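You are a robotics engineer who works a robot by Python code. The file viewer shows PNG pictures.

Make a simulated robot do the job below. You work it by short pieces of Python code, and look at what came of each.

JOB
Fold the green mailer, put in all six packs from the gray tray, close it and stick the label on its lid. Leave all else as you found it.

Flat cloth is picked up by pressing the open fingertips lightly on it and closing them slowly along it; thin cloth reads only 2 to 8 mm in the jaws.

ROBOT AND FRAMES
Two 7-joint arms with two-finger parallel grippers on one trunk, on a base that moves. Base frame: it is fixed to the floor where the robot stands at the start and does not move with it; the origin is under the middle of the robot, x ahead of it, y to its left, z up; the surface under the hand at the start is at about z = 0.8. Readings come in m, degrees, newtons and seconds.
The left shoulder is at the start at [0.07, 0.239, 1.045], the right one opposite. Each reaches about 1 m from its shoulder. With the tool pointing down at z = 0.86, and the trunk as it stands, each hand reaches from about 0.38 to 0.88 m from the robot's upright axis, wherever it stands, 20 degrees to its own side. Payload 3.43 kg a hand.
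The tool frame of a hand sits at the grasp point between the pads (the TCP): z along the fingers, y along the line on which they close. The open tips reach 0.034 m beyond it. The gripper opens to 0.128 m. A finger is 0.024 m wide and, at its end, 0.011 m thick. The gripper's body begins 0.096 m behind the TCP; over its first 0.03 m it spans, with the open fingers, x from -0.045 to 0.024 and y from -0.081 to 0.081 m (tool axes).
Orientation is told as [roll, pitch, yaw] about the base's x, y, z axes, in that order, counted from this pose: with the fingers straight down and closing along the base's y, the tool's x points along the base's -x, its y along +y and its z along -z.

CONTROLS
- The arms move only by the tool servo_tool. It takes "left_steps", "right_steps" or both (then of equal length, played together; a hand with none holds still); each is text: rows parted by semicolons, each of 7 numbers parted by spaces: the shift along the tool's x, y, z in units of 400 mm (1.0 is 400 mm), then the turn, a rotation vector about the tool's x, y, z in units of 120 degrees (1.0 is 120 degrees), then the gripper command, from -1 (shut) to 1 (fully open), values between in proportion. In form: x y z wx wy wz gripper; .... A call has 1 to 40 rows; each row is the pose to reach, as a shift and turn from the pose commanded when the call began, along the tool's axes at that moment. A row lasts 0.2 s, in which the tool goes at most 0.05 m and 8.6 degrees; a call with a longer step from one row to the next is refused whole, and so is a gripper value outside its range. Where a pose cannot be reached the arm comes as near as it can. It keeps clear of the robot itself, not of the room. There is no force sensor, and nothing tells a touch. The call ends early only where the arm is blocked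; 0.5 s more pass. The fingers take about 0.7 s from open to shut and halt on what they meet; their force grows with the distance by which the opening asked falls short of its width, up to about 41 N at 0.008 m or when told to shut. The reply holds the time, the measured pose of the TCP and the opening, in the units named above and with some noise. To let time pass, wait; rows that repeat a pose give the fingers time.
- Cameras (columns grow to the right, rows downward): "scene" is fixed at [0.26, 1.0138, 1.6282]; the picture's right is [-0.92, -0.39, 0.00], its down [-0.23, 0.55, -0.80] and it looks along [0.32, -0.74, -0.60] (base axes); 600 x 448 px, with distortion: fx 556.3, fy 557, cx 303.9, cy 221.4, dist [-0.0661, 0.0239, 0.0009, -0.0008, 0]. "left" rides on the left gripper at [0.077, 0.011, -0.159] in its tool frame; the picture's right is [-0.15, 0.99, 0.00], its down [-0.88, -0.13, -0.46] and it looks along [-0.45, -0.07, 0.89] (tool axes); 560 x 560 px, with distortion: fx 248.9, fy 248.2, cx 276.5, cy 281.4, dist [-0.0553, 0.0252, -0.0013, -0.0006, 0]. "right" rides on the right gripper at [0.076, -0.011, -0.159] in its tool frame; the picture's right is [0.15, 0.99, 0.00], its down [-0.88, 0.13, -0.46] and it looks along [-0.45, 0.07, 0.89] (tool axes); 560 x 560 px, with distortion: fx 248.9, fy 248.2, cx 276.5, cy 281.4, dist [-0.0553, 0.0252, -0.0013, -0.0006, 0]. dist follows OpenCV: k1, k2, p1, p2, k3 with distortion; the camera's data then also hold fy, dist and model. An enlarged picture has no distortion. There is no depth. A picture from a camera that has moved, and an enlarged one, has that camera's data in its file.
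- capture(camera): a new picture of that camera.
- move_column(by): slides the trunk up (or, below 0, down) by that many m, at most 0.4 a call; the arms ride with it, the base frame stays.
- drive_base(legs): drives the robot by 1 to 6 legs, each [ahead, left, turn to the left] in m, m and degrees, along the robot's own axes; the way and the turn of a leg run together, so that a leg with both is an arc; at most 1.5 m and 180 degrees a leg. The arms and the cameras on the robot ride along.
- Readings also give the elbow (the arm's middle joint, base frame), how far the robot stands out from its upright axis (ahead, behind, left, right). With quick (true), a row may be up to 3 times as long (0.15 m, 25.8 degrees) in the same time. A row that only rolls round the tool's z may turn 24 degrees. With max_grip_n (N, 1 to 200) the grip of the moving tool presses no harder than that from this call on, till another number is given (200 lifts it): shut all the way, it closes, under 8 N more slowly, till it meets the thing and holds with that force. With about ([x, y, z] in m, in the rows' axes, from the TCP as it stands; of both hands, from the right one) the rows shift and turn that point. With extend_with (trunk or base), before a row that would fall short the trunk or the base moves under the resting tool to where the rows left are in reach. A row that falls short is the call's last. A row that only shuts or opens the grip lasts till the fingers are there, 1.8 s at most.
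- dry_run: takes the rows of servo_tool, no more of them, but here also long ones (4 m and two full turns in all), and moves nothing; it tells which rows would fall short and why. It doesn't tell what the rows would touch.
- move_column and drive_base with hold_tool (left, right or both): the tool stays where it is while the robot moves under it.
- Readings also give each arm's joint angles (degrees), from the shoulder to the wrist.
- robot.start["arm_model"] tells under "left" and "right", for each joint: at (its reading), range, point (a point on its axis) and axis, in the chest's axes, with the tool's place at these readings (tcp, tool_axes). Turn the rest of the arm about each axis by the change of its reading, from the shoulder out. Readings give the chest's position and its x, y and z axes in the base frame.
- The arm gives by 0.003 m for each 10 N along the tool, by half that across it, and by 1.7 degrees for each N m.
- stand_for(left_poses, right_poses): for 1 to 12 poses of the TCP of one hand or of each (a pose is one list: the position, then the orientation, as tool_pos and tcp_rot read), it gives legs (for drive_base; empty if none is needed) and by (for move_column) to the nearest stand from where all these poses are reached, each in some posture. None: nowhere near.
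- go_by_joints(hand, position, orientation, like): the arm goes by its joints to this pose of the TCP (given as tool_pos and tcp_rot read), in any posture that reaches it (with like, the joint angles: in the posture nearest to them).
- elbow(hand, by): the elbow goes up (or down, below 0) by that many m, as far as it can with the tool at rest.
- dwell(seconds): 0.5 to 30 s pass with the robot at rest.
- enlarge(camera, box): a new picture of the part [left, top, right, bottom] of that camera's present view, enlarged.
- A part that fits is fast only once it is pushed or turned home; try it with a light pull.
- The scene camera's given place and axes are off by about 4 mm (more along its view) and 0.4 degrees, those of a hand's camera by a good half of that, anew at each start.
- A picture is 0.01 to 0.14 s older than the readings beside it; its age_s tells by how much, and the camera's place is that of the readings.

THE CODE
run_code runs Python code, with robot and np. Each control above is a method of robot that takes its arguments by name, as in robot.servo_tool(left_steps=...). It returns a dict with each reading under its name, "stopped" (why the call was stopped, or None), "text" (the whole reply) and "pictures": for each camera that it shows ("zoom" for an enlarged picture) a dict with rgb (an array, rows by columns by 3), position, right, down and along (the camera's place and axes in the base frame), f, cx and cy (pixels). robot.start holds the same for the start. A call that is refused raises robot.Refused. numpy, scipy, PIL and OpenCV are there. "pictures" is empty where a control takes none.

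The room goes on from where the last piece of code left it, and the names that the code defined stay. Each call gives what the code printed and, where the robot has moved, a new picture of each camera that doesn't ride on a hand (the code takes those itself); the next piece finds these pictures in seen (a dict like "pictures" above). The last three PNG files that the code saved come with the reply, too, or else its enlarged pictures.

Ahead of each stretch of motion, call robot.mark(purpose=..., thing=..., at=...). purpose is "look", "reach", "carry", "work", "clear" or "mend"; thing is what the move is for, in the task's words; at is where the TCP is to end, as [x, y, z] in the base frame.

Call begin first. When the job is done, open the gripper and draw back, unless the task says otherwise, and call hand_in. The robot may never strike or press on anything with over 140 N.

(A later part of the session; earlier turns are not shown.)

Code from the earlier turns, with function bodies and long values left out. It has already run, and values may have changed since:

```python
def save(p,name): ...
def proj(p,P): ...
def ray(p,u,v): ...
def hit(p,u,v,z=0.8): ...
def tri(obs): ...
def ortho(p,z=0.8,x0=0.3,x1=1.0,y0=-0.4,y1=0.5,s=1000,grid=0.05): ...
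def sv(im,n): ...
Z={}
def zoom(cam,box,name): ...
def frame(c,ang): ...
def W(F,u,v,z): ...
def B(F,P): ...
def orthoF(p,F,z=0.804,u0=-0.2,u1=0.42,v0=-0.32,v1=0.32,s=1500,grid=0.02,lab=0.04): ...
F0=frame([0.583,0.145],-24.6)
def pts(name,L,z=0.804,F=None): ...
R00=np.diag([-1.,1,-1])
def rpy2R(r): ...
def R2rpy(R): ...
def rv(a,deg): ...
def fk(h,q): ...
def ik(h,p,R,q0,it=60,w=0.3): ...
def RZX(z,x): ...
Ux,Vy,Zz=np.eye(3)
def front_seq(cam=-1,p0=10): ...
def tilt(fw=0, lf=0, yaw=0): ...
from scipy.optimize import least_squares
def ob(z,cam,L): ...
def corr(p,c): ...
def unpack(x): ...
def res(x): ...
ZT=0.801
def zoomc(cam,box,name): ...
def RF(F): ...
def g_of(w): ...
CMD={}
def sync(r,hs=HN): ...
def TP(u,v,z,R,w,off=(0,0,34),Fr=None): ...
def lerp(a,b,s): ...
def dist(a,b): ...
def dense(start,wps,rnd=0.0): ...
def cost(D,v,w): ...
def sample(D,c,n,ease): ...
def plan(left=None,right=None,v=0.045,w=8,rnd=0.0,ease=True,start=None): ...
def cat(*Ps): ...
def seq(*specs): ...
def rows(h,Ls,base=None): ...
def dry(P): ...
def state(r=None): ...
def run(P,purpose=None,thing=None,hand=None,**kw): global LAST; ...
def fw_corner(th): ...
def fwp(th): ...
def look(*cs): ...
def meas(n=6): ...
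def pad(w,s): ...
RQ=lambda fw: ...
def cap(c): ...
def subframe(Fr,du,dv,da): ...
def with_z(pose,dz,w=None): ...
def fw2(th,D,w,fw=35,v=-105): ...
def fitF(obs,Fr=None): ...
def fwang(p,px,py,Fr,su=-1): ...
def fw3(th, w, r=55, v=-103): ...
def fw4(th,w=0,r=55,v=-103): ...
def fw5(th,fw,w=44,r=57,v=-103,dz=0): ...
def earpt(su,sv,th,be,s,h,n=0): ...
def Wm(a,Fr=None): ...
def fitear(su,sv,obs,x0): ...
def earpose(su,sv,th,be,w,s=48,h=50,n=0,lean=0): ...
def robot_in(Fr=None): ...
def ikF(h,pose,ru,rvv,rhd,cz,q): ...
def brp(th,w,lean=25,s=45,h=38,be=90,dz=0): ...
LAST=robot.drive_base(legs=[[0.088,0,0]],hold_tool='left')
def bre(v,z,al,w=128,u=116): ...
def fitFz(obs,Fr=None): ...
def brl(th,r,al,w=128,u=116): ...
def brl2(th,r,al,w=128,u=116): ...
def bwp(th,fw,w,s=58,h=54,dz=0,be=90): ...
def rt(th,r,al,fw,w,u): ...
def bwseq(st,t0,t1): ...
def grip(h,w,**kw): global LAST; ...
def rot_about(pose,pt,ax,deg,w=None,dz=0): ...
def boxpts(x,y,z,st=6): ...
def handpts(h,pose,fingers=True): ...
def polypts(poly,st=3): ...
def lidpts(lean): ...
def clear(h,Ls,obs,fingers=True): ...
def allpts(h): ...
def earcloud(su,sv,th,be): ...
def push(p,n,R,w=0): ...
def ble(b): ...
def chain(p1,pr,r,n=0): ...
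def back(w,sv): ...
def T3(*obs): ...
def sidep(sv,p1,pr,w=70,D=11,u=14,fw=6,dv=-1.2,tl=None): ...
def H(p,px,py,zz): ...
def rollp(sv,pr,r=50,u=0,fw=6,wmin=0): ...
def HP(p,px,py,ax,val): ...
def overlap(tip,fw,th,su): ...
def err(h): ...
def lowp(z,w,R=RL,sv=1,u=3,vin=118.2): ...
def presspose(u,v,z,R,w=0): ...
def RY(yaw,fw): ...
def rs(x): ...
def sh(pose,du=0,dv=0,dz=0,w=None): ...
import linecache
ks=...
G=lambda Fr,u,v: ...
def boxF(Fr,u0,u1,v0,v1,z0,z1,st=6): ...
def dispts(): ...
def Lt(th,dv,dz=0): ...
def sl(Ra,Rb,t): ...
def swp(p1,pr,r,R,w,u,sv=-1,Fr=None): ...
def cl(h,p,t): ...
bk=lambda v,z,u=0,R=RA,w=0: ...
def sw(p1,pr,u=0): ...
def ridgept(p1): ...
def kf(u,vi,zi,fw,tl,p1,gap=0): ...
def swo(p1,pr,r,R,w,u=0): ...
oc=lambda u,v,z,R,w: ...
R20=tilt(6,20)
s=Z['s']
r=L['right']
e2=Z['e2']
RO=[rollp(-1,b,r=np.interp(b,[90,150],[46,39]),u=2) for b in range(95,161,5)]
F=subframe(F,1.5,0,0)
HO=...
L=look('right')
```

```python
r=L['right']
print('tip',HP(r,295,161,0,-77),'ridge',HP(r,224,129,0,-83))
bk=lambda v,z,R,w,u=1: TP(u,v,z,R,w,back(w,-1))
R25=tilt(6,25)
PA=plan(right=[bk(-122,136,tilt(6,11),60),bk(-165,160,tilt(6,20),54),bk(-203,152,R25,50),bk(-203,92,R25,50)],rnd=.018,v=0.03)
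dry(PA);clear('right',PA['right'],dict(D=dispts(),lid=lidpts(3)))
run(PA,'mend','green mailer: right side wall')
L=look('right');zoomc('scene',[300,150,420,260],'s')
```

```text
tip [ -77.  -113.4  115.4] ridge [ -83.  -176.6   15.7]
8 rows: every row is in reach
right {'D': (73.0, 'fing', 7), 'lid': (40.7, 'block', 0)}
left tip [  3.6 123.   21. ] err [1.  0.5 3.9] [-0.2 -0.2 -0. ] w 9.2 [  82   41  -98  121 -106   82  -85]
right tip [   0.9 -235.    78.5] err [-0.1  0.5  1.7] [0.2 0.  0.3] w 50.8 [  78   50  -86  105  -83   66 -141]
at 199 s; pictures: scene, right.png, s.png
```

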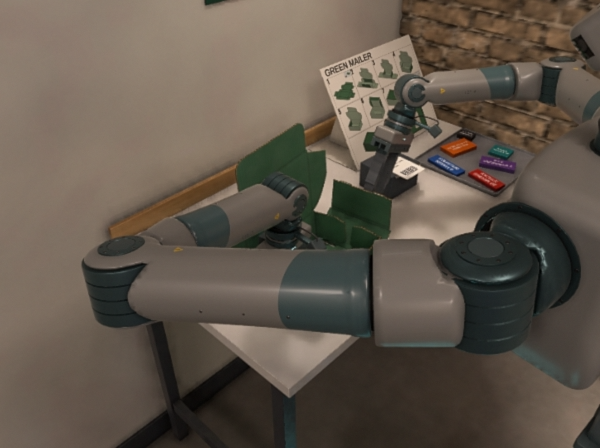

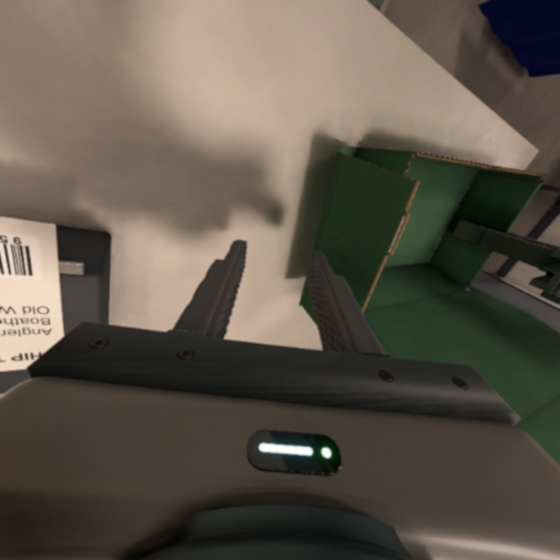

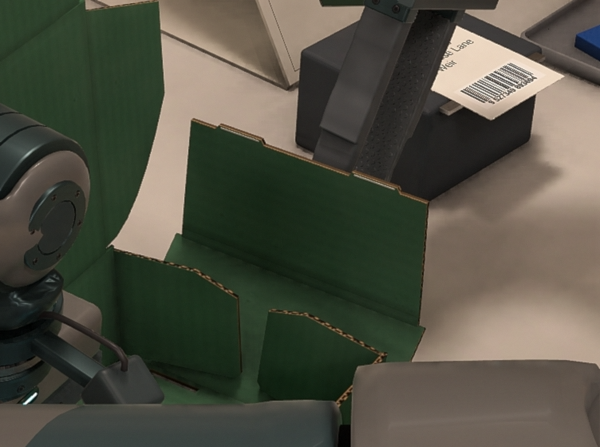

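```python
s=Z['s'];r=L['right']
print('tip front',T3((s,429,202),(r,419,181)),'ridge front',T3((s,425,329),(r,341,148)))
print(HP(s,177,234,0,82.6),HP(s,192,120,0,75.6),HP(s,238,297,0,7),HP(s,270,311,0,-11))
```

```text
tip front (array([ -78.2, -183.8,  137.2]), np.float64(0.7)) ridge front (array([ -84.9, -181.2,   55.1]), np.float64(0.2))
[  82.6 -184.7   52.1] [  75.6 -186.   134.3] [   7.  -128.9   71. ] [ -11.  -134.3   65.4]
at 199 s; pictures: none, as the robot has not moved
```

```python
def rq(p1,pr,r,tl,vo=129.3,w=None,u=1,fw=6):
    R=tilt(fw,tl);p=swp(p1,pr,r,R,0,u)
    c=(B(F,p[0]+p[1]@np.array([0,5.5,34])/1e3)-[0,0,ZT])*1e3
    if w is None: w=(c[1]+vo)/np.cos(np.radians(tl))-5.5+(80-c[2])*max(0,np.tan(np.radians(-tl)))
    return swp(p1,pr,r,R,w,u)
KS=[rq(43,44,15,25,w=50),rq(58,46,13,25,w=50),rq(73,48,13,25,w=50),rq(86,50,14,25,w=50),rq(89,62,23,25,w=50),rq(89,75,32,25,w=50),rq(89,88,41,25,131),rq(89.5,100,43,20,130)]
print([round(k[2]*1e3) for k in KS])
PA=plan(right=KS,v=0.012,w=4,rnd=.003);dry(PA)
run(PA,'work','green mailer: right side wall')
L=look('right','left');zoomc('right',[200,90,420,340],'e')
```

```text
[50, 50, 50, 50, 50, 50, 48, 49]
14 rows: every row is in reach
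left tip [  3.6 123.   21. ] err [1.  0.5 3.9] [-0.2 -0.2 -0. ] w 9.2 [  82   41  -98  121 -106   82  -85]
right tip [   1.2 -106.4   71.6] err [0.1 0.1 1.7] [ 0.5 -0.3  0.2] w 49.6 [  81   36  -90  111  -95   66 -118]
at 202 s; pictures: scene, right.png, left.png, e.png
```

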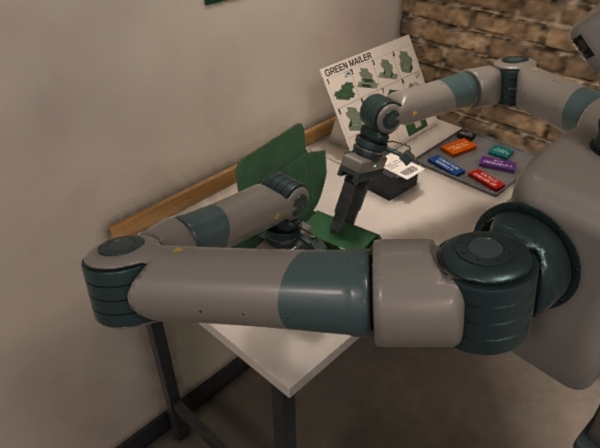

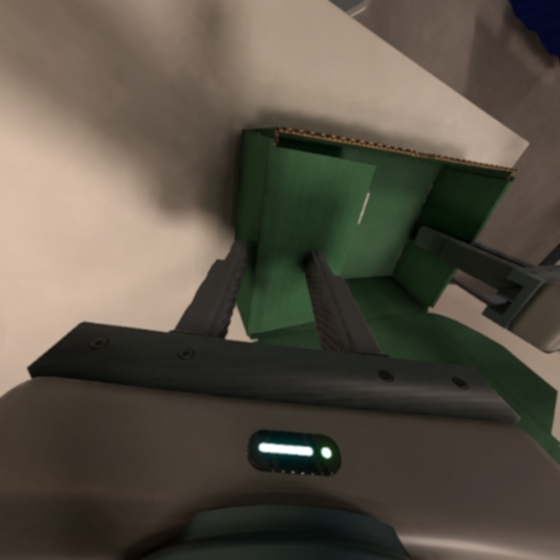

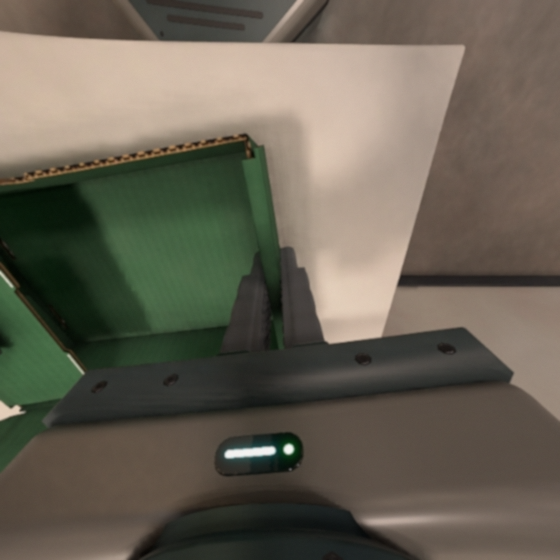

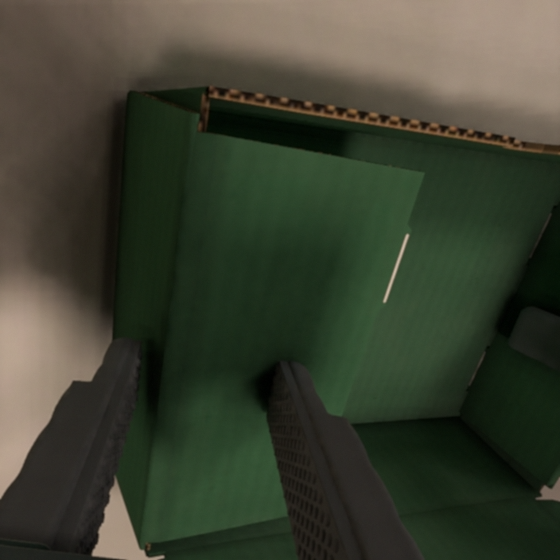

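```python
KS=[rq(90,b,np.interp(b,[100,160],[43,50]),np.interp(b,[100,125,160],[20,8,-2]),np.interp(b,[100,130],[129.8,128.8])) for b in range(106,161,6)]
print([round(k[2]*1e3) for k in KS])
PA=plan(right=KS,v=0.008,w=3.5);dry(PA)
run(PA,'work','green mailer: right side wall')
L=look('right');zoomc('left',[0,220,110,360],'e2');zoomc('right',[230,110,350,230],'e')
```

```text
[49, 48, 47, 45, 43, 41, 38, 35, 31, 29]
8 rows: every row is in reach
left tip [  3.6 123.1  21. ] err [1.  0.6 3.9] [-0.2 -0.2 -0. ] w 9.2 [  82   41  -98  121 -106   82  -85]
right tip [   2.4 -112.4   36.8] err [1.3 3.3 1.7] [ 0.6 -0.2  0.1] w 29.0 [  86   24 -100  109 -104   80 -106]
at 204 s; pictures: scene, right.png, e2.png, e.png
```

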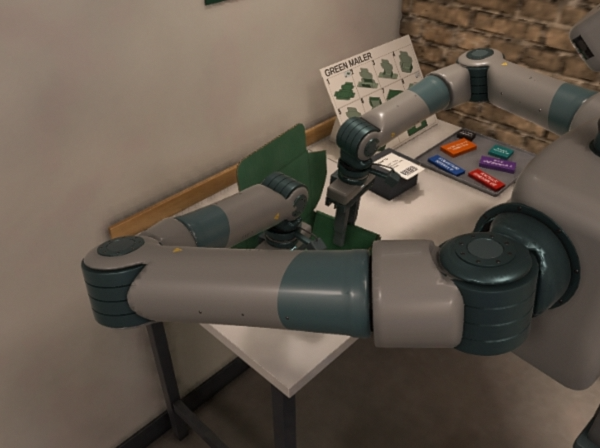

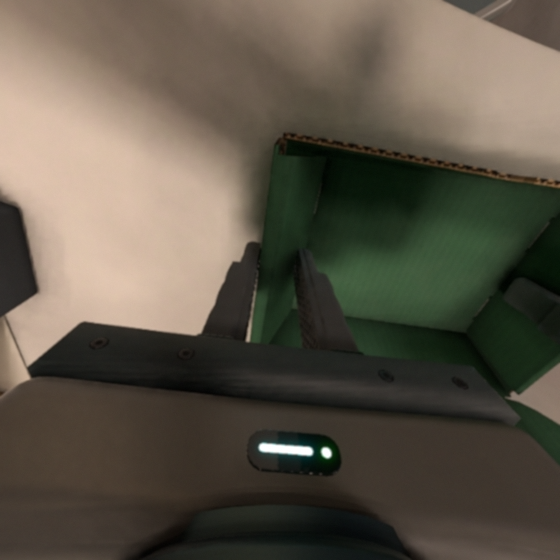

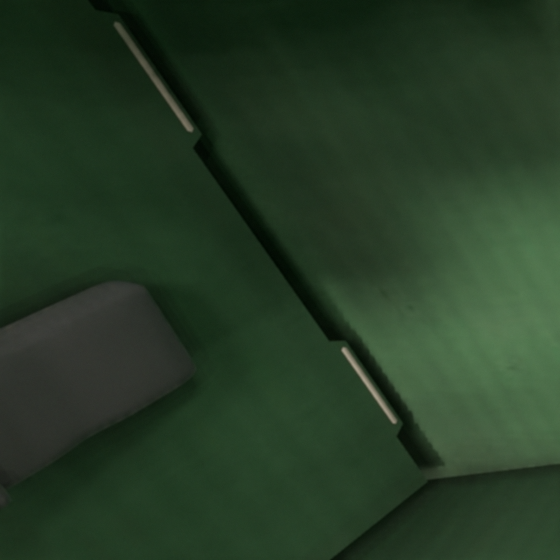

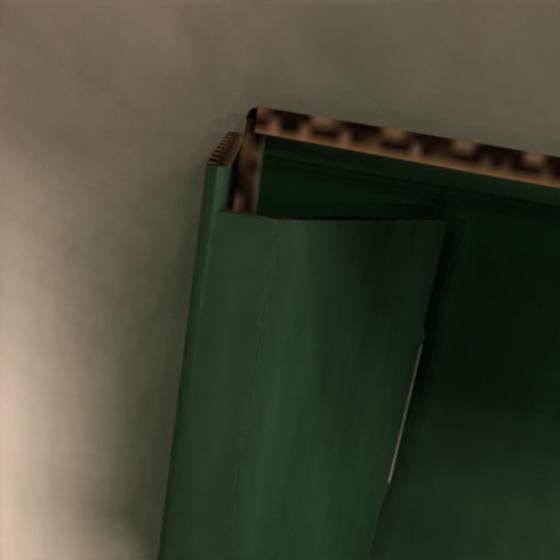

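```python
KS=[sh(rq(90,b,np.interp(b,[160,180],[51,60]),np.interp(b,[160,172],[-2,-3.5]),128),0,1.2,0) for b in (165,170,175,180)]
print([round(k[2]*1e3,1) for k in KS])
run(plan(right=KS,v=0.004,w=2),'work','green mailer: right inner wall',max_grip_n=16)
zoomc('left',[0,230,100,350],'e2');zoomc('right',[250,120,320,190],'e')
```

```text
[np.float64(25.7), np.float64(22.5), np.float64(18.4), np.float64(13.6)]
left tip [  3.5 123.   21. ] err [0.9 0.6 3.9] [-0.2 -0.2 -0. ] w 9.2 [  82   41  -98  121 -106   82  -85]
right tip [   1.3 -115.6   31.7] err [ 0.1  6.9 13. ] [ 2.2 -0.2 -0. ] w 23.5 [  86   24 -100  109 -104   79 -106]
at 205 s; pictures: scene, e2.png, e.png
```

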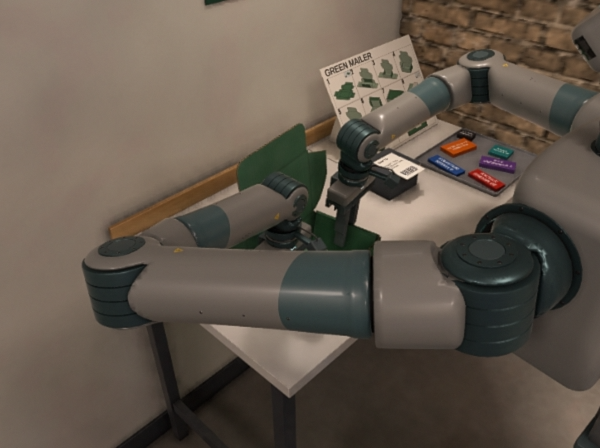

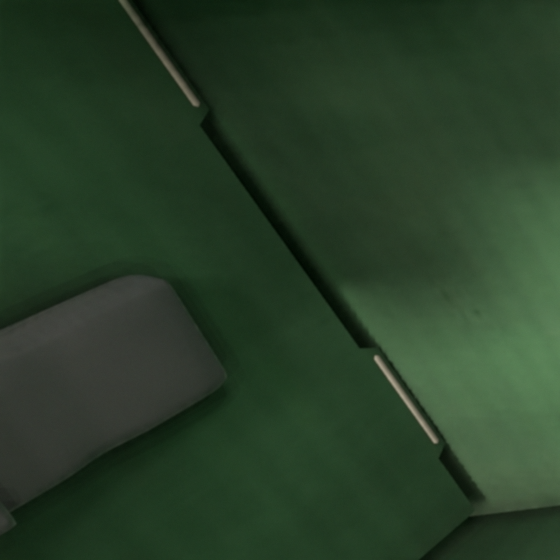

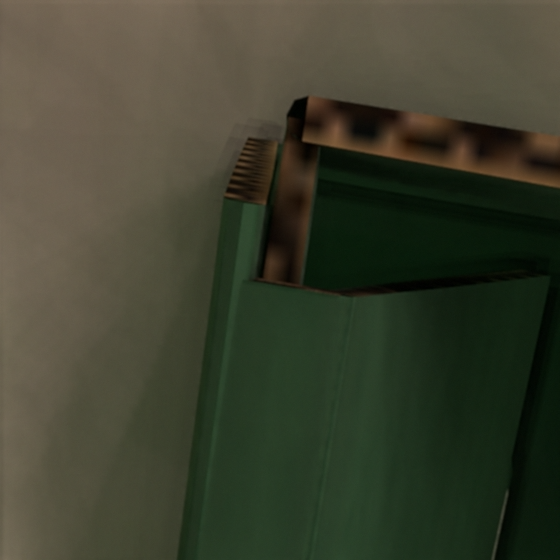

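```python
KS=[sh(rq(90,166,47,-2.5,128),0,1.5,0),sh(rq(90,172,46,-3.5,128),0,1.5,1),sh(rq(90,180,45,-3.5,128),0,1.5,1.5)]
print([np.round((B(F,k[0]+k[1][:,2]*.034)-[0,0,ZT])*1e3,1) for k in KS])
run(seq(dict(right=[(KS[0][0],KS[0][1],0.022)],v=0.01,ease=False),dict(right=KS[1:],v=0.003,w=2)),'work','green mailer: right inner wall',max_grip_n=22)
zoomc('left',[0,230,100,350],'e2');zoomc('right',[250,120,320,190],'e')
```

```text
[array([   1. , -117. ,   35.6]), array([   1. , -119.8,   35.8]), array([   1. , -123. ,   35.2])]
left tip [  2.3 122.5  21. ] err [-0.3  0.3  3.9] [-0.7 -0.2 -0.1] w 9.2 [  82   41  -98  121 -106   81  -85]
right tip [   1.1 -119.8   37.2] err [0.  2.2 2. ] [ 1.7 -0.1 -0.1] w 15.9 [  86   24 -100  109 -104   80 -106]
at 207 s; pictures: scene, e2.png, e.png
```

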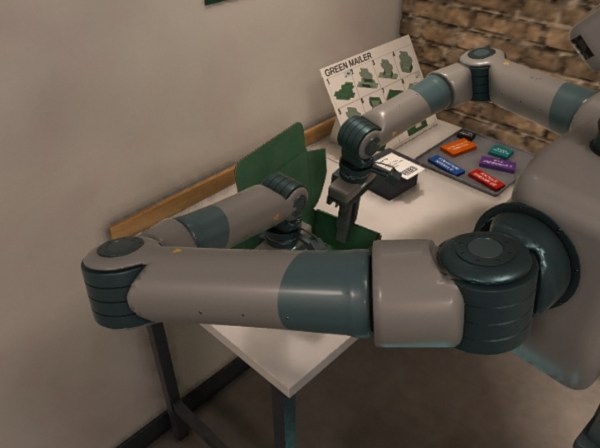

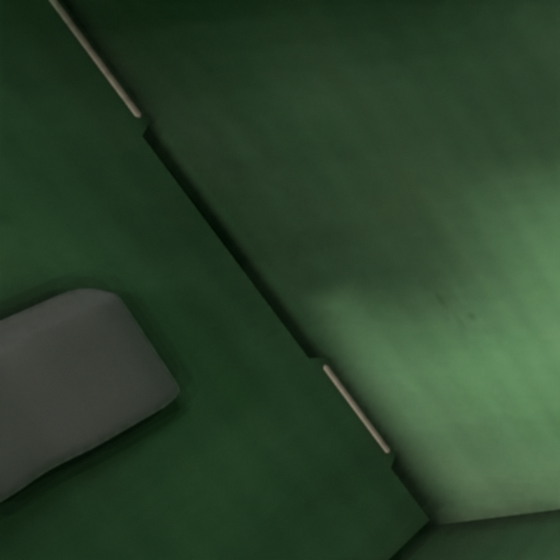

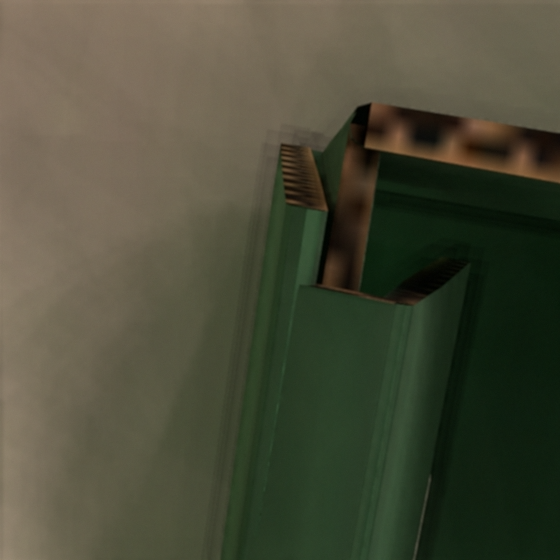

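```python
k=sh(rq(90,180,45,-5,128),0,2,4,w=0)
run(plan(right=[k],v=0.004,w=2),'work','green mailer: right inner wall',max_grip_n=32)
zoomc('left',[0,230,100,350],'e2');zoomc('right',[250,120,320,190],'e')
```

```text
left tip [  2.5 122.5  21.6] err [-0.1  0.4  4.5] [-0.8 -0.2 -0. ] w 9.2 [  82   42  -98  122 -106   81  -85]
right tip [   0.4 -123.3   40.4] err [-0.7 -1.3  2.4] [ 2.  -0.1 -0. ] w 9.0 [  87   24 -100  109 -104   81 -106]
at 208 s; pictures: scene, e2.png, e.png
```

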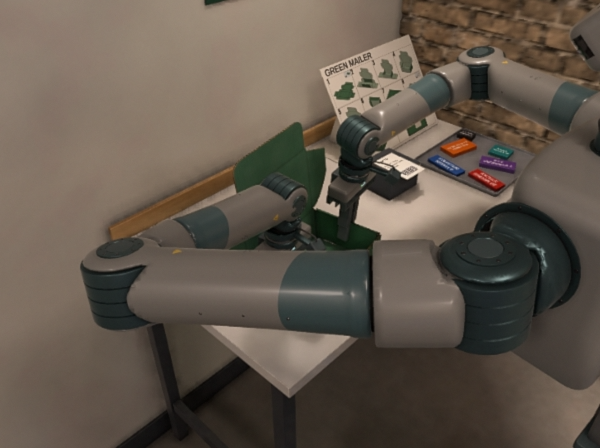

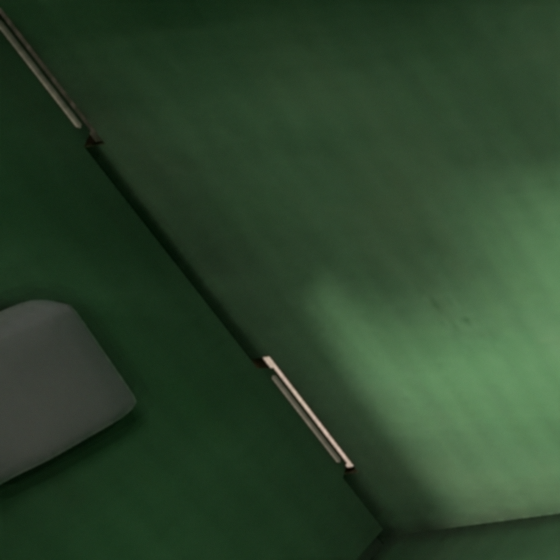

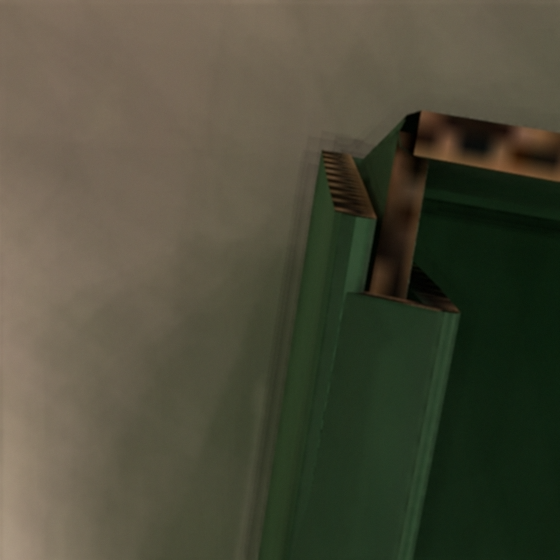

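```python
k=sh(CMD['right'],0,-2,-17,w=0)
run(plan(right=[k],v=0.006,w=2),'work','green mailer: right inner wall',max_grip_n=11)
zoomc('left',[0,230,100,350],'e2');zoomc('left',[40,295,80,335],'e3');zoomc('right',[250,120,320,190],'e')
```

```text
left tip [  2.6 122.3  21.5] err [ 0.  -0.1  4.5] [-0.2 -0.1 -0. ] w 9.2 [  82   41  -98  121 -106   82  -85]
right tip [   2.3 -124.4   27.5] err [1.1 0.1 6.4] [ 1.1 -0.4 -0. ] w 12.2 [  86   23 -101  108 -106   81 -106]
at 209 s; pictures: scene, e2.png, e3.png, e.png
```

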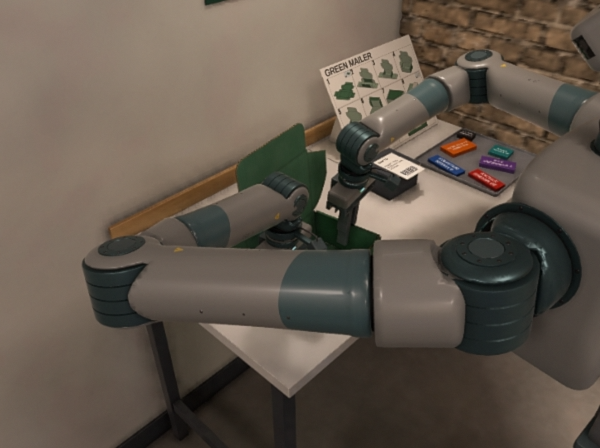

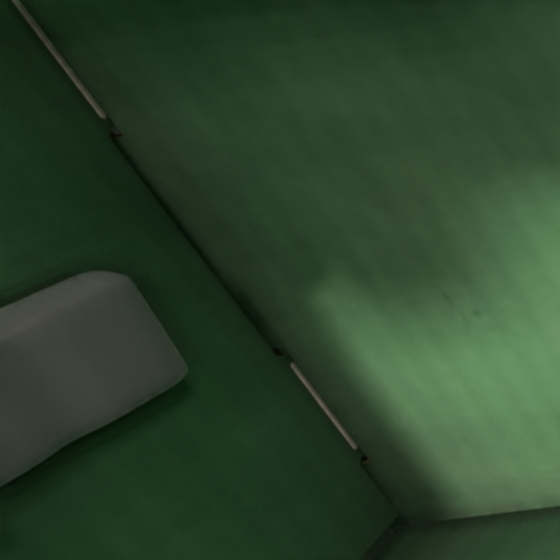

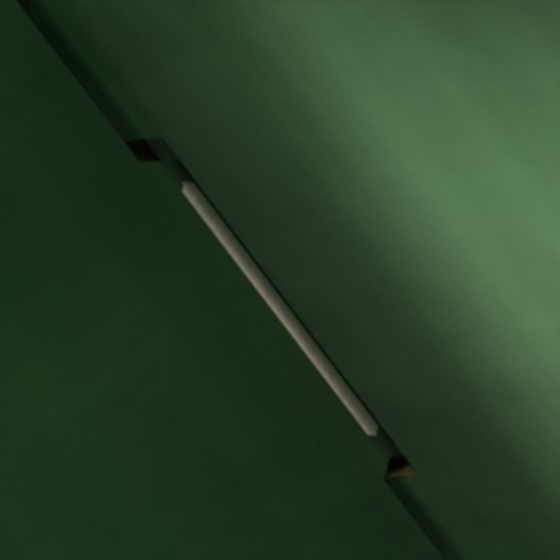

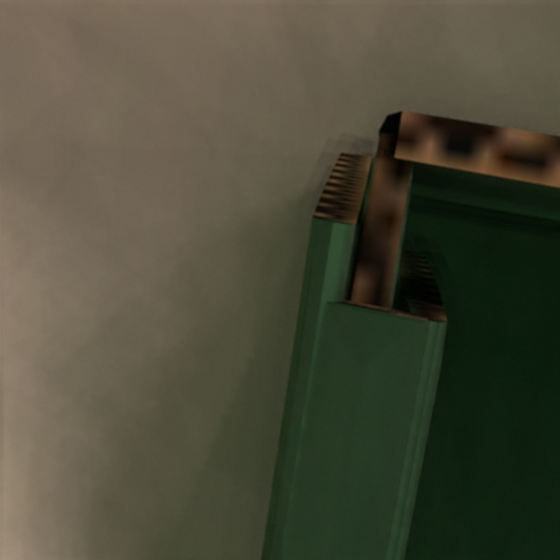

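```python
robot.mark(purpose='work',thing='green mailer: right inner wall',at=[round(float(x),4) for x in CMD['right'][0]])
grip('right',19,max_grip_n=200)
zoomc('left',[0,230,100,350],'e2');zoomc('left',[40,295,80,335],'e3');zoomc('right',[250,120,320,190],'e')
```

```text
left tip [  2.6 122.3  21.6] err [ 0.  -0.1  4.5] [-0.3 -0.1 -0. ] w 9.2 [  82   41  -98  121 -106   82  -85]
right tip [   2.2 -123.9   21. ] err [ 1.   1.1 -0.1] [ 0.3 -0.3 -0.2] w 18.8 [  85   23 -102  108 -106   81 -105]
at 210 s; pictures: scene, e2.png, e3.png, e.png
```

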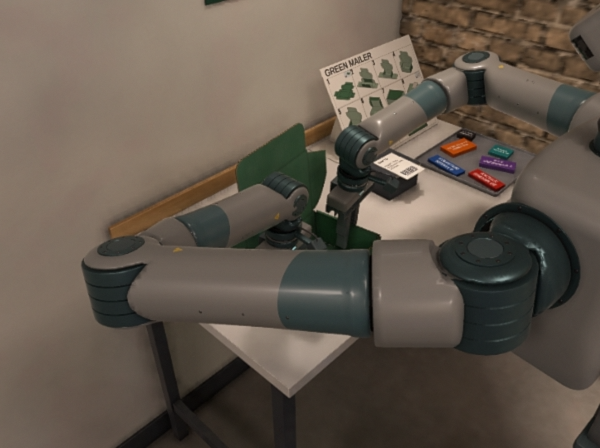

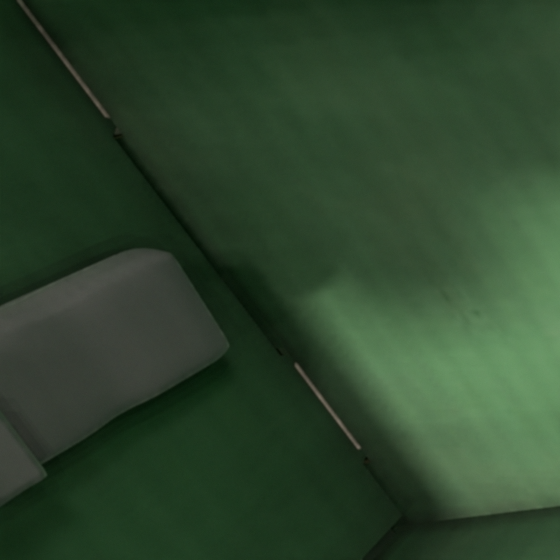

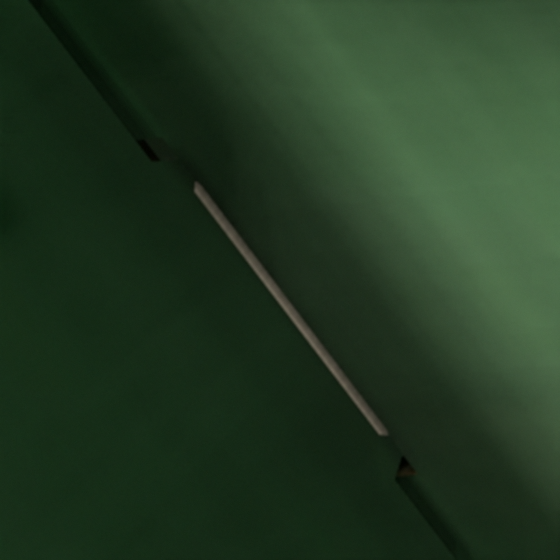

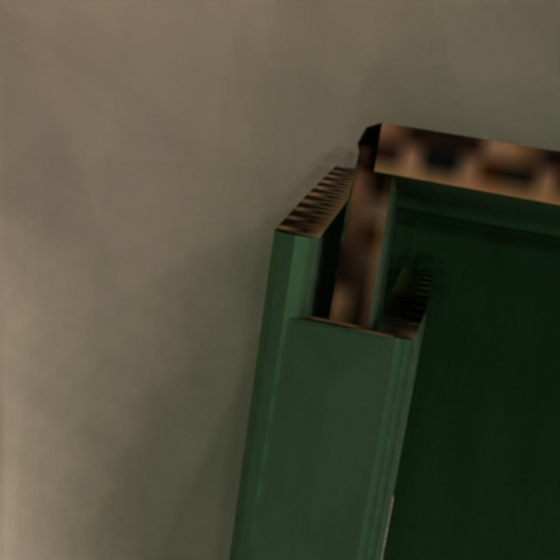

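```python
R3=tilt(4)
PA=seq(dict(right=[TP(1,-122,45,tilt(5,-2),22),TP(1,-121.5,90,R3,22),TP(1,-115,94,R3,0),TP(1,-114.5,85,R3,0)],v=0.02,rnd=.003),dict(right=[TP(1,-114.5,63,R3,0)],v=0.008))
run(PA,'work','green mailer: right ridge')
zoomc('left',[0,230,100,350],'e2');zoomc('left',[40,295,80,335],'e3');zoomc('right',[240,130,320,260],'e')
```

```text
left tip [  2.  125.6  21.4] err [-0.6  2.8  4.3] [ 0.4 -0.1  0. ] w 9.2 [  82   41  -99  121 -106   82  -85]
right tip [   1.1 -117.9   76.5] err [-0.1 -2.9 13.5] [-0.8 -0.3 -0.2] w 8.4 [  89   25  -97  108  -98   82 -109]
at 212 s; pictures: scene, e2.png, e3.png, e.png
```

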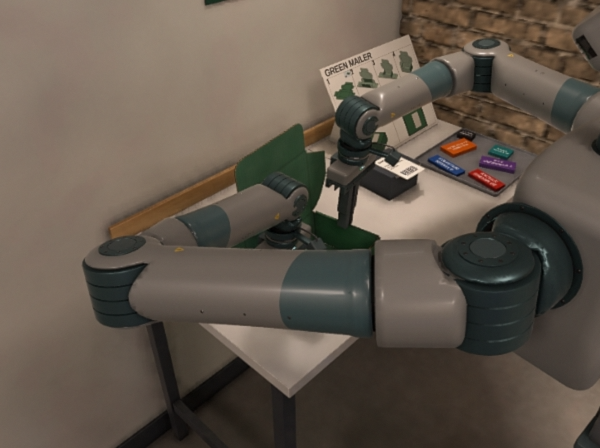

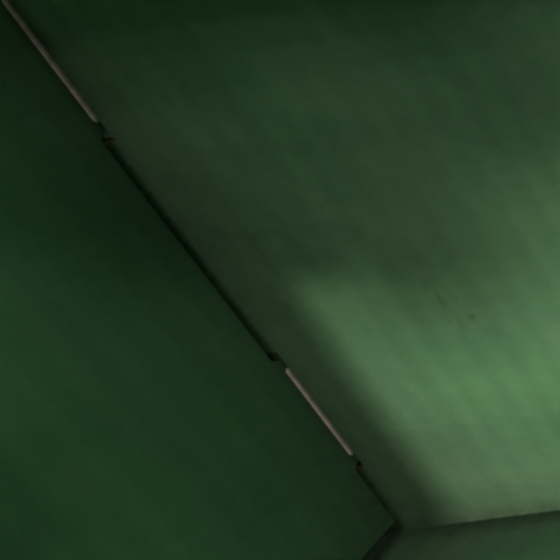

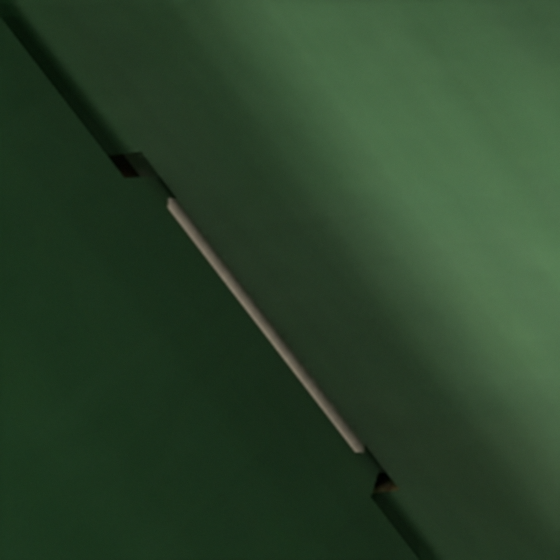

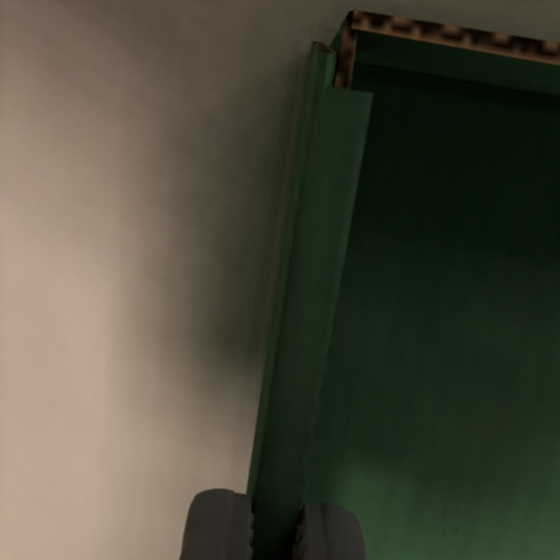

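```python
run(plan(right=[TP(1,-120,76,R3,0)],v=0.03),'mend','green mailer: right ridge')
grip('right',20)
run(plan(right=[TP(1,-120,92,R3,20)],v=0.03))
grip('right',0)
zoomc('right',[240,130,320,260],'e');zoomc('left',[40,295,80,335],'e3')
```

```text
left tip [  2.1 125.5  21.4] err [-0.5  2.7  4.3] [ 0.3 -0.1  0.1] w 9.2 [  82   41  -99  121 -106   82  -85]
right tip [   0.9 -118.7   77. ] err [-0.1  1.2  1. ] [ 0.2 -0.1  0.2] w 8.4 [  88   26  -97  109  -98   82 -109]
left tip [  2.  124.4  21.2] err [-0.6  1.8  4.2] [ 0.  -0.1  0.1] w 9.2 [  82   41  -98  121 -106   82  -85]
right tip [   0.4 -119.1   78.2] err [-0.7  0.8  2.2] [ 0.2 -0.1  0.1] w 20.4 [  88   26  -97  109  -98   82 -109]
left tip [  2.  124.4  21.2] err [-0.6  1.8  4.2] [ 0.  -0.1  0.1] w 9.2 [  82   41  -98  121 -106   82  -85]
right tip [   1.  -119.8   93.3] err [-0.   0.1  1.3] [ 0.2 -0.1  0.1] w 20.4 [  90   26  -96  109  -96   83 -109]
left tip [  2.  124.4  21.2] err [-0.6  1.8  4.2] [ 0.  -0.1  0.1] w 9.2 [  82   41  -98  121 -106   82  -85]
right tip [   1.2 -119.9   93.5] err [ 0.1 -0.   1.5] [ 0.1 -0.1  0.2] w 0.0 [  90   26  -96  109  -96   83 -109]
at 215 s; pictures: scene, e.png, e3.png
```

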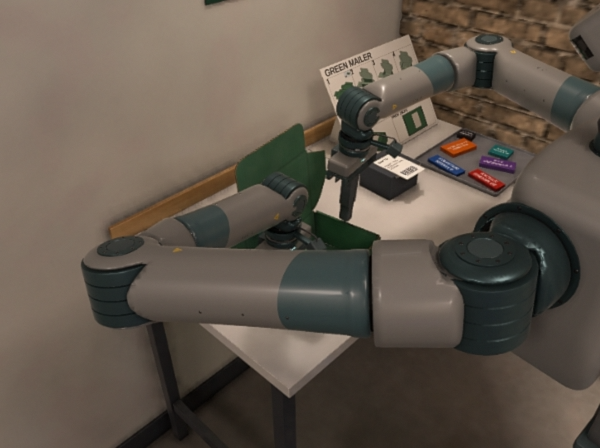

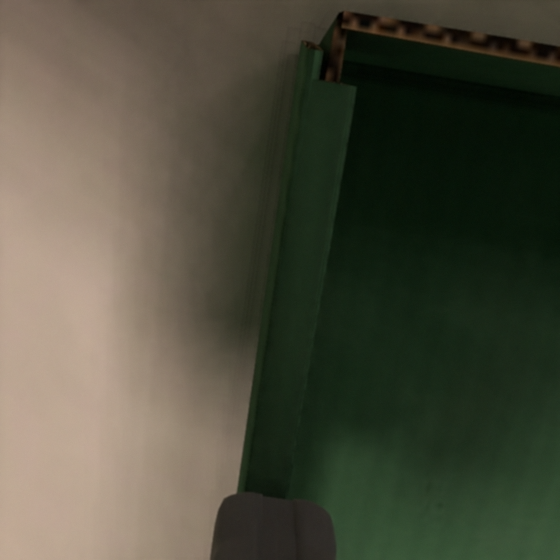

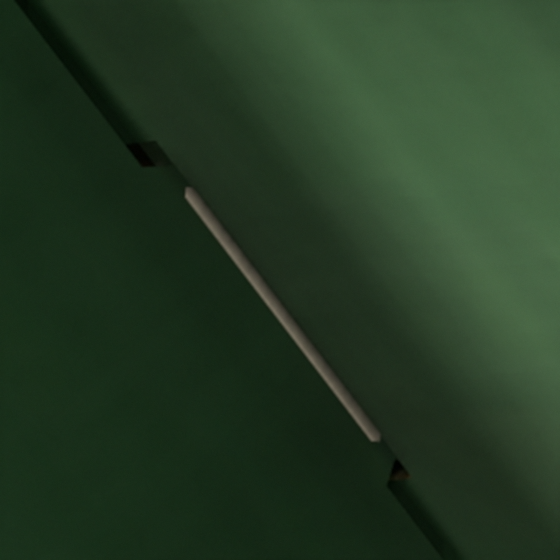

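```python
PA=seq(dict(right=[TP(1,-113.5,85,R3,0)],v=0.02,ease=False),dict(right=[TP(1,-113.5,61,R3,0)],v=0.008))
run(PA,'work','green mailer: right ridge')
zoomc('left',[0,230,100,350],'e2');zoomc('left',[40,295,80,335],'e3');zoomc('right',[240,130,320,260],'e')
```

```text
left tip [  2.  124.3  21.2] err [-0.6  1.8  4.2] [-0.1 -0.1  0.1] w 9.2 [  82   41  -99  121 -106   81  -85]
right tip [   0.4 -112.    78.5] err [-0.6  1.6 17.5] [-0.2 -0.1 -0.1] w 0.0 [  88   24  -96  108  -98   82 -109]
at 217 s; pictures: scene, e2.png, e3.png, e.png
```

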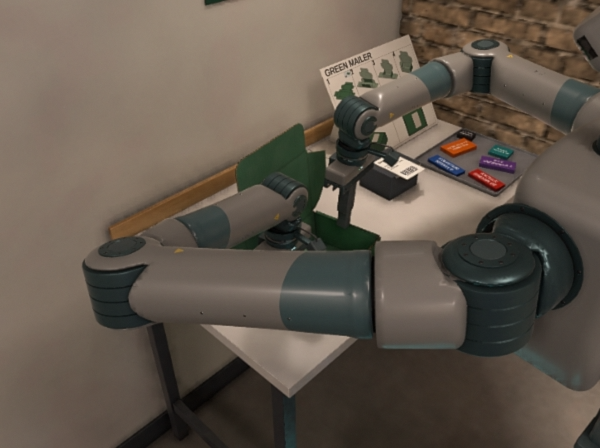

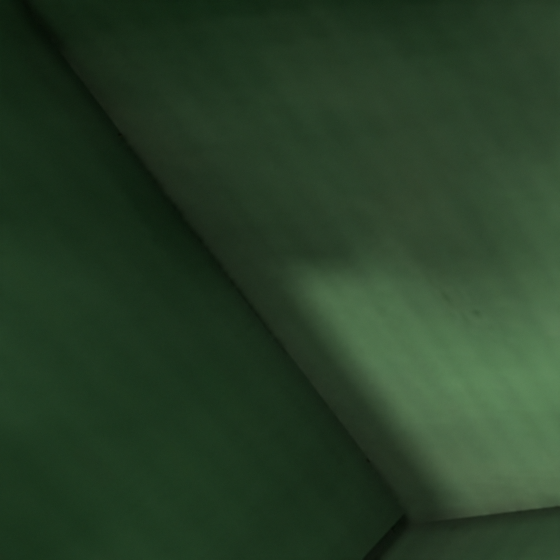

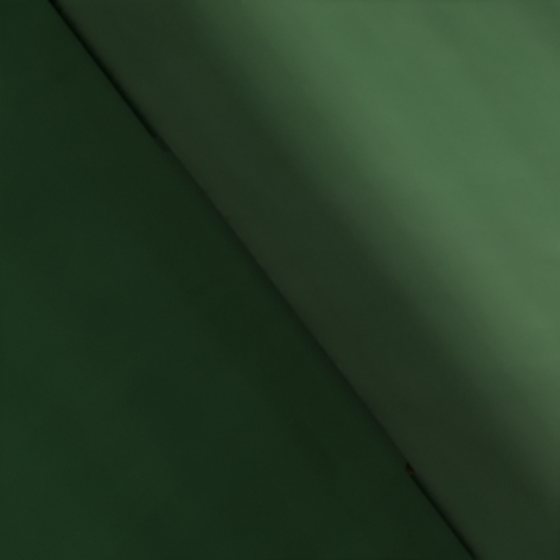

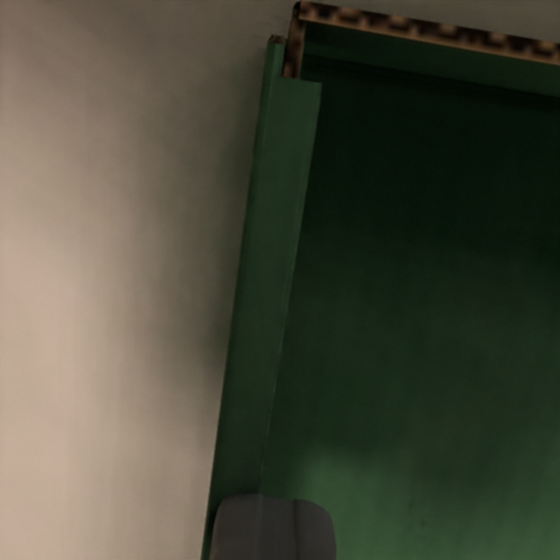

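```python
zoomc('scene',[422,122,492,182],'p1');zoomc('scene',[455,140,525,196],'p2');zoomc('scene',[405,110,540,215],'p3')
```

```text
at 217 s; pictures: p1.png, p2.png, p3.png
```

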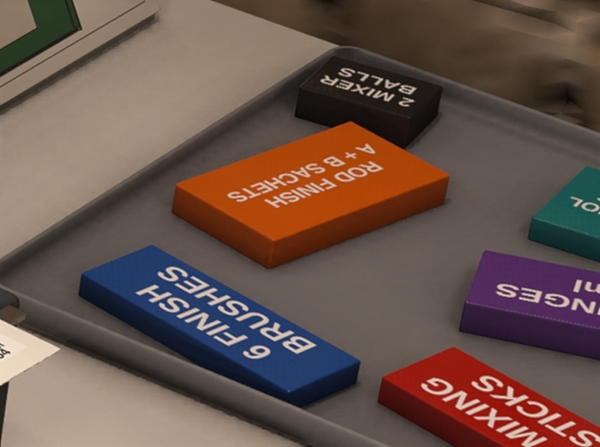

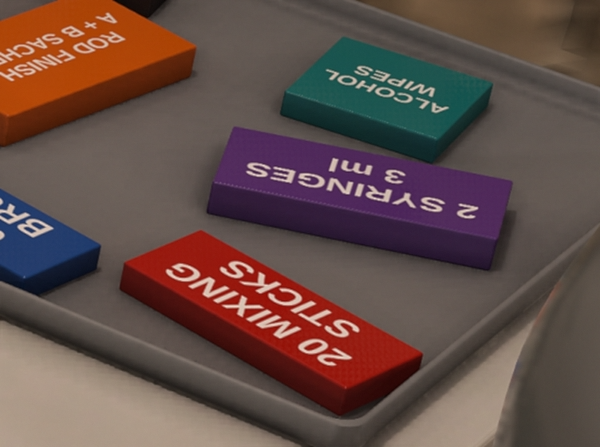

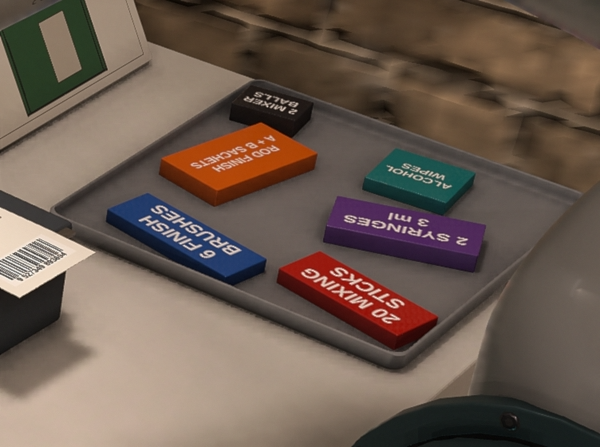

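```python
ZP=0.803
def cub(x,sx,sy,top):
    a=np.radians(x[2]);ex=np.array([np.cos(a),np.sin(a)]);ey=np.array([-ex[1],ex[0]])
    return np.r_[np.array(x[:2])/1e3+(sx*x[3]*ex+sy*x[4]*ey)/2e3,ZP+top*x[5]/1e3]
def fitpack(p,top,bot):
    # top: 4 corners in order round; bot: {index:(px,py)}
    Q=np.array([hit(p,*t,ZP+0.015)[:2] for t in top])*1e3;c=Q.mean(0)
    e1=Q[1]-Q[0]+Q[2]-Q[3];e2=Q[3]-Q[0]+Q[2]-Q[1];e=e1 if np.linalg.norm(e1)>np.linalg.norm(e2) else e2
    a=np.degrees(np.arctan2(e[1],e[0]));a=(a+90)%180-90;ex=np.array([np.cos(np.radians(a)),np.sin(np.radians(a))]);ey=np.array([-ex[1],ex[0]])
    sg=[(np.sign((q-c)@ex),np.sign((q-c)@ey)) for q in Q]
    def rs(x): return np.concatenate([proj(p,cub(x,*sg[i],1))[0]-top[i] for i in range(4)]+[proj(p,cub(x,*sg[i],0))[0]-b for i,b in bot.items()])
    s=least_squares(rs,[*c,a,80,40,15]);return s.x,np.abs(s.fun).max()
PK={}
for n,p,top,bot in [('black',Z['p1'],[(299,86),(332,54),(442,84),(409,118)],{0:(294,115),2:(438,113),3:(406,147)}),
 ('orange',Z['p1'],[(176,184),(352,122),(449,175),(273,241)],{0:(172,212),2:(445,203),3:(269,268)}),
 ('blue',Z['p1'],[(82,272),(153,245),(361,361),(288,392)],{0:(79,294),2:(358,382)}),
 ('teal',Z['p2'],[(284,91),(343,36),(494,82),(437,140)],{0:(280,114),2:(490,104),3:(433,163)}),
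 ('purple',Z['p2'],[(212,182),(233,126),(513,180),(497,238)],{0:(206,212),2:(507,209),3:(491,270)}),
 ('red',Z['p2'],[(124,262),(202,230),(423,353),(346,388)],{0:(120,290),3:(341,415)})]:
    PK[n],e=fitpack(p,np.array(top),{k:np.array(v) for k,v in bot.items()});print(n,np.round(PK[n],1),round(e,1))
p=Z['p3'];print('tray',[np.round(hit(p,*q,0.815)[:2]*1e3) for q in [(50,208),(252,76),(398,358),(590,190)]])
print(LAST['text'][:1500]);print(F['c'],F['ang'],robot_in())
```

```text
black [ 411.5 -624.4  -11.9   49.5   36.8   13.6] 1.5
orange [ 418.7 -532.8   55.7   99.8   55.1   12.7] 1.0
blue [ 432.6 -414.1  -32.3  109.6   39.8    9.5] 1.0
teal [ 295.7 -560.9  -15.    60.    55.9    9.5] 1.0
purple [ 295.5 -479.1   -0.6  100.4   45.5   12.5] 1.3
red [ 313.2 -380.1  -32.6   99.1   39.6   11.1] 1.1
tray [array([ 526., -408.]), array([ 434., -665.]), array([ 278., -309.]), array([ 183., -580.])]
t: 216.3
left_tool_pos: [0.6243, 0.2932, 0.8562]
left_tcp_rot: [-0.1, -3.1, -11.3]
left_grip_width: 0.0092
left_joint angles: [81.7, 41.1, -98.6, 120.8, -105.9, 81.4, -85.1]
left_elbow: [0.6719, 0.6234, 1.1496]
right_tool_pos: [0.5755, 0.062, 0.9134]
right_tcp_rot: [-0.2, -4.1, -11.5]
right_grip_width: 0.0
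right_joint angles: [88.3, 24.3, -96.5, 108.0, -97.8, 82.5, -108.8]
right_elbow: [0.3623, -0.2055, 1.1891]
right joints allow a turn about the tool's z of: [290.0, -60.0]
trunk travel left (down, up): [-0.684, 0.256]
robot x, y, heading: [0.0871, 0.3446, -24.7]
stands out: [0.599, 0.299, 0.571, 0.452]
chest position: [0.0917, 0.3433, 1.2045]
chest axes: [[0.9086, -0.4176, -0.0009], [0.4176, 0.9086, -0.0006], [0.0011, 0.0002, 1.0]]
[0.5996 0.1713 0.    ] -11.402046708281356 (array([-537.,   69.]), np.float64(-13.3), 1.2045)
at 217 s; pictures: none, as the robot has not moved
```

```python
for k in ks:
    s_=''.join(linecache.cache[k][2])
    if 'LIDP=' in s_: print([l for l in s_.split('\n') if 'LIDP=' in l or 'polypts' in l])
p=Z['p3'];toF0=lambda X:np.round(B(F0,X)[:2]*1e3)
print('table right edge',[toF0(hit(p,*q,0.8)) for q in [(152,33),(240,68)]],'card',[toF0(hit(p,*q,0.8)) for q in [(150,64),(5,150)]])
print('tray',[toF0(hit(p,*q,0.815)) for q in [(50,208),(252,76),(398,358),(590,190)]])
def Rw(yaw,fw=0): return rv(Zz,yaw)@rv(Vy,-fw)@R00
def ikW(h,pose,x,y,hd,cz,q):
    Rr=rv(Zz,hd); c=np.array([x,y,cz])+Rr@[0.005,0,0]
    r=ik(h,Rr.T@(pose[0]-c),Rr.T@pose[1],q,it=60);return r[0],r[1],r[2],r[3]@Rr.T+c
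q0=np.array(LAST['right_joint angles'])
for d in (0.2,0.3):
  for cz in (1.2,1.1):
    bx,by=np.array([0.087,0.345])+d*np.array([-0.358,-0.934]);print('d',d,cz,round(bx,3),round(by,3))
    for n,yw in (('black',-12),('orange',-34),('blue',-32),('teal',-15),('purple',-1),('red',-33)):
        x=PK[n];r=ikW('right',(np.array([x[0]/1e3,x[1]/1e3,0.839]),Rw(yw),0),bx,by,-24.7,cz,q0);print('  ',n,np.round(r[0]).astype(int),round(r[1],3),round(r[2]),toF0(r[3][3]))
    for v in (-60,60):
        r=ikW('right',TP(10,v,8,tilt(6),0),bx,by,-24.7,cz,q0);print('   box',v,np.round(r[0]).astype(int),round(r[1],3),round(r[2]))
```

```text
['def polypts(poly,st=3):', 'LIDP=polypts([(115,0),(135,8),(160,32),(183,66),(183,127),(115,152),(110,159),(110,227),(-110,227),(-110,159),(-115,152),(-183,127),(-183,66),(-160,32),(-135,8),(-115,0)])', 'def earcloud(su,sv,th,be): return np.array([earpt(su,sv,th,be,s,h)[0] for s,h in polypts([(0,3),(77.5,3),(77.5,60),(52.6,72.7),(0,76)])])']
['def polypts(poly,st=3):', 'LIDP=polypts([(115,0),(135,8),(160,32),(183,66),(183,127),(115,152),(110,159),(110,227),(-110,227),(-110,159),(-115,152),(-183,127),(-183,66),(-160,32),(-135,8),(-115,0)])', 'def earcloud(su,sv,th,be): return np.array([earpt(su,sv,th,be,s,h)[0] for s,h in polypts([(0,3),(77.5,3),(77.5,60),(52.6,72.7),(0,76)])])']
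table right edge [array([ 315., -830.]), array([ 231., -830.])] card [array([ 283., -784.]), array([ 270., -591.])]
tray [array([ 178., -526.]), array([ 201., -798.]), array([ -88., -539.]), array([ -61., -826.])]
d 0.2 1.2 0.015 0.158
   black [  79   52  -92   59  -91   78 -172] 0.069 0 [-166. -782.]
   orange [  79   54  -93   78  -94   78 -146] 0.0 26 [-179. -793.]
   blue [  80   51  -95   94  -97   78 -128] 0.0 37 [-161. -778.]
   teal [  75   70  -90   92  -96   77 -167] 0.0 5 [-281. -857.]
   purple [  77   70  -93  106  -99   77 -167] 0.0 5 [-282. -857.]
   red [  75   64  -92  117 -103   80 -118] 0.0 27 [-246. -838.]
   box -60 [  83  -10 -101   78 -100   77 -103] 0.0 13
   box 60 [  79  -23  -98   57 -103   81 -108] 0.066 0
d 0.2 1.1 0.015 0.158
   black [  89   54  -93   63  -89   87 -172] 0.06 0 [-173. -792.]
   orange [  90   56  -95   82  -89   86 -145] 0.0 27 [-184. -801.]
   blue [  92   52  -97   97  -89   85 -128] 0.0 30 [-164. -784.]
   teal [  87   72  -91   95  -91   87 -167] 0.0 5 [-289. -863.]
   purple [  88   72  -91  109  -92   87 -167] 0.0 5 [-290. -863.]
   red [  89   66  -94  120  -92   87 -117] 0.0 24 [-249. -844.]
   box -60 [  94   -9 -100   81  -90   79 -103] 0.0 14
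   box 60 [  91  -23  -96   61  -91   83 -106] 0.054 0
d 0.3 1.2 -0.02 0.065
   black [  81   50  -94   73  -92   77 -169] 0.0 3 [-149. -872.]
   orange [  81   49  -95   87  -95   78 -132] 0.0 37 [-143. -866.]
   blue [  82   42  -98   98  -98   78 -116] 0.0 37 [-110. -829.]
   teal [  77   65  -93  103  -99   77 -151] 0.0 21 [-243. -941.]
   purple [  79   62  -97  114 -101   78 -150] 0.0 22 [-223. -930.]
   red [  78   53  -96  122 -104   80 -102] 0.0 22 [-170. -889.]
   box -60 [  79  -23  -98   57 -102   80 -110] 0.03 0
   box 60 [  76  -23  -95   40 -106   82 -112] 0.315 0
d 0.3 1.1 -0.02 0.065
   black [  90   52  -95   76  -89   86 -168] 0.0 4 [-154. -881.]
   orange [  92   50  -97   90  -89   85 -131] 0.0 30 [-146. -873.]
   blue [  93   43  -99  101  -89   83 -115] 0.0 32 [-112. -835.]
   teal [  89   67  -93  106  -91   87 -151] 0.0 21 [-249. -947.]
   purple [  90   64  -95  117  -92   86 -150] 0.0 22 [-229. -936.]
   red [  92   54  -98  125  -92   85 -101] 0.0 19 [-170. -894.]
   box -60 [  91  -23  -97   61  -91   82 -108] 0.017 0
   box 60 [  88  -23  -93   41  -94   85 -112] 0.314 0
at 217 s; pictures: none, as the robot has not moved
```

```python
S=look('scene')['scene'];zoomc('scene',[360,0,600,180],'w')
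def HF0(p,px,py,ax,val):
    o=(B(F0,p['position'])-[0,0,ZT])*1e3;d=RF(F0).T@ray(p,px,py);return np.round(o+d*(val-o[ax])/d[ax],1)
print('upstand base',[toF0(hit(S,*q,0.8)) for q in [(114,246),(215,197),(328,138)]])
for ub in (440,470,500,550): print(ub,HF0(S,401,10,0,ub))
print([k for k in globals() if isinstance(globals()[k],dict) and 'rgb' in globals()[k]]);print(robot.start['pictures'].keys())
save(robot.start['pictures']['right'],'r0.png')
```

```text
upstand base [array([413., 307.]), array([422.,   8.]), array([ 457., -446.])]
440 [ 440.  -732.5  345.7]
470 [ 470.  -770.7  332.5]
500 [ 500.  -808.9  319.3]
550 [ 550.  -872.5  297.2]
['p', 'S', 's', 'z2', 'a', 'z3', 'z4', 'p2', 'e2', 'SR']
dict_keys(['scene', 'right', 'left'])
at 217 s; pictures: scene.png, w.png, r0.png
```

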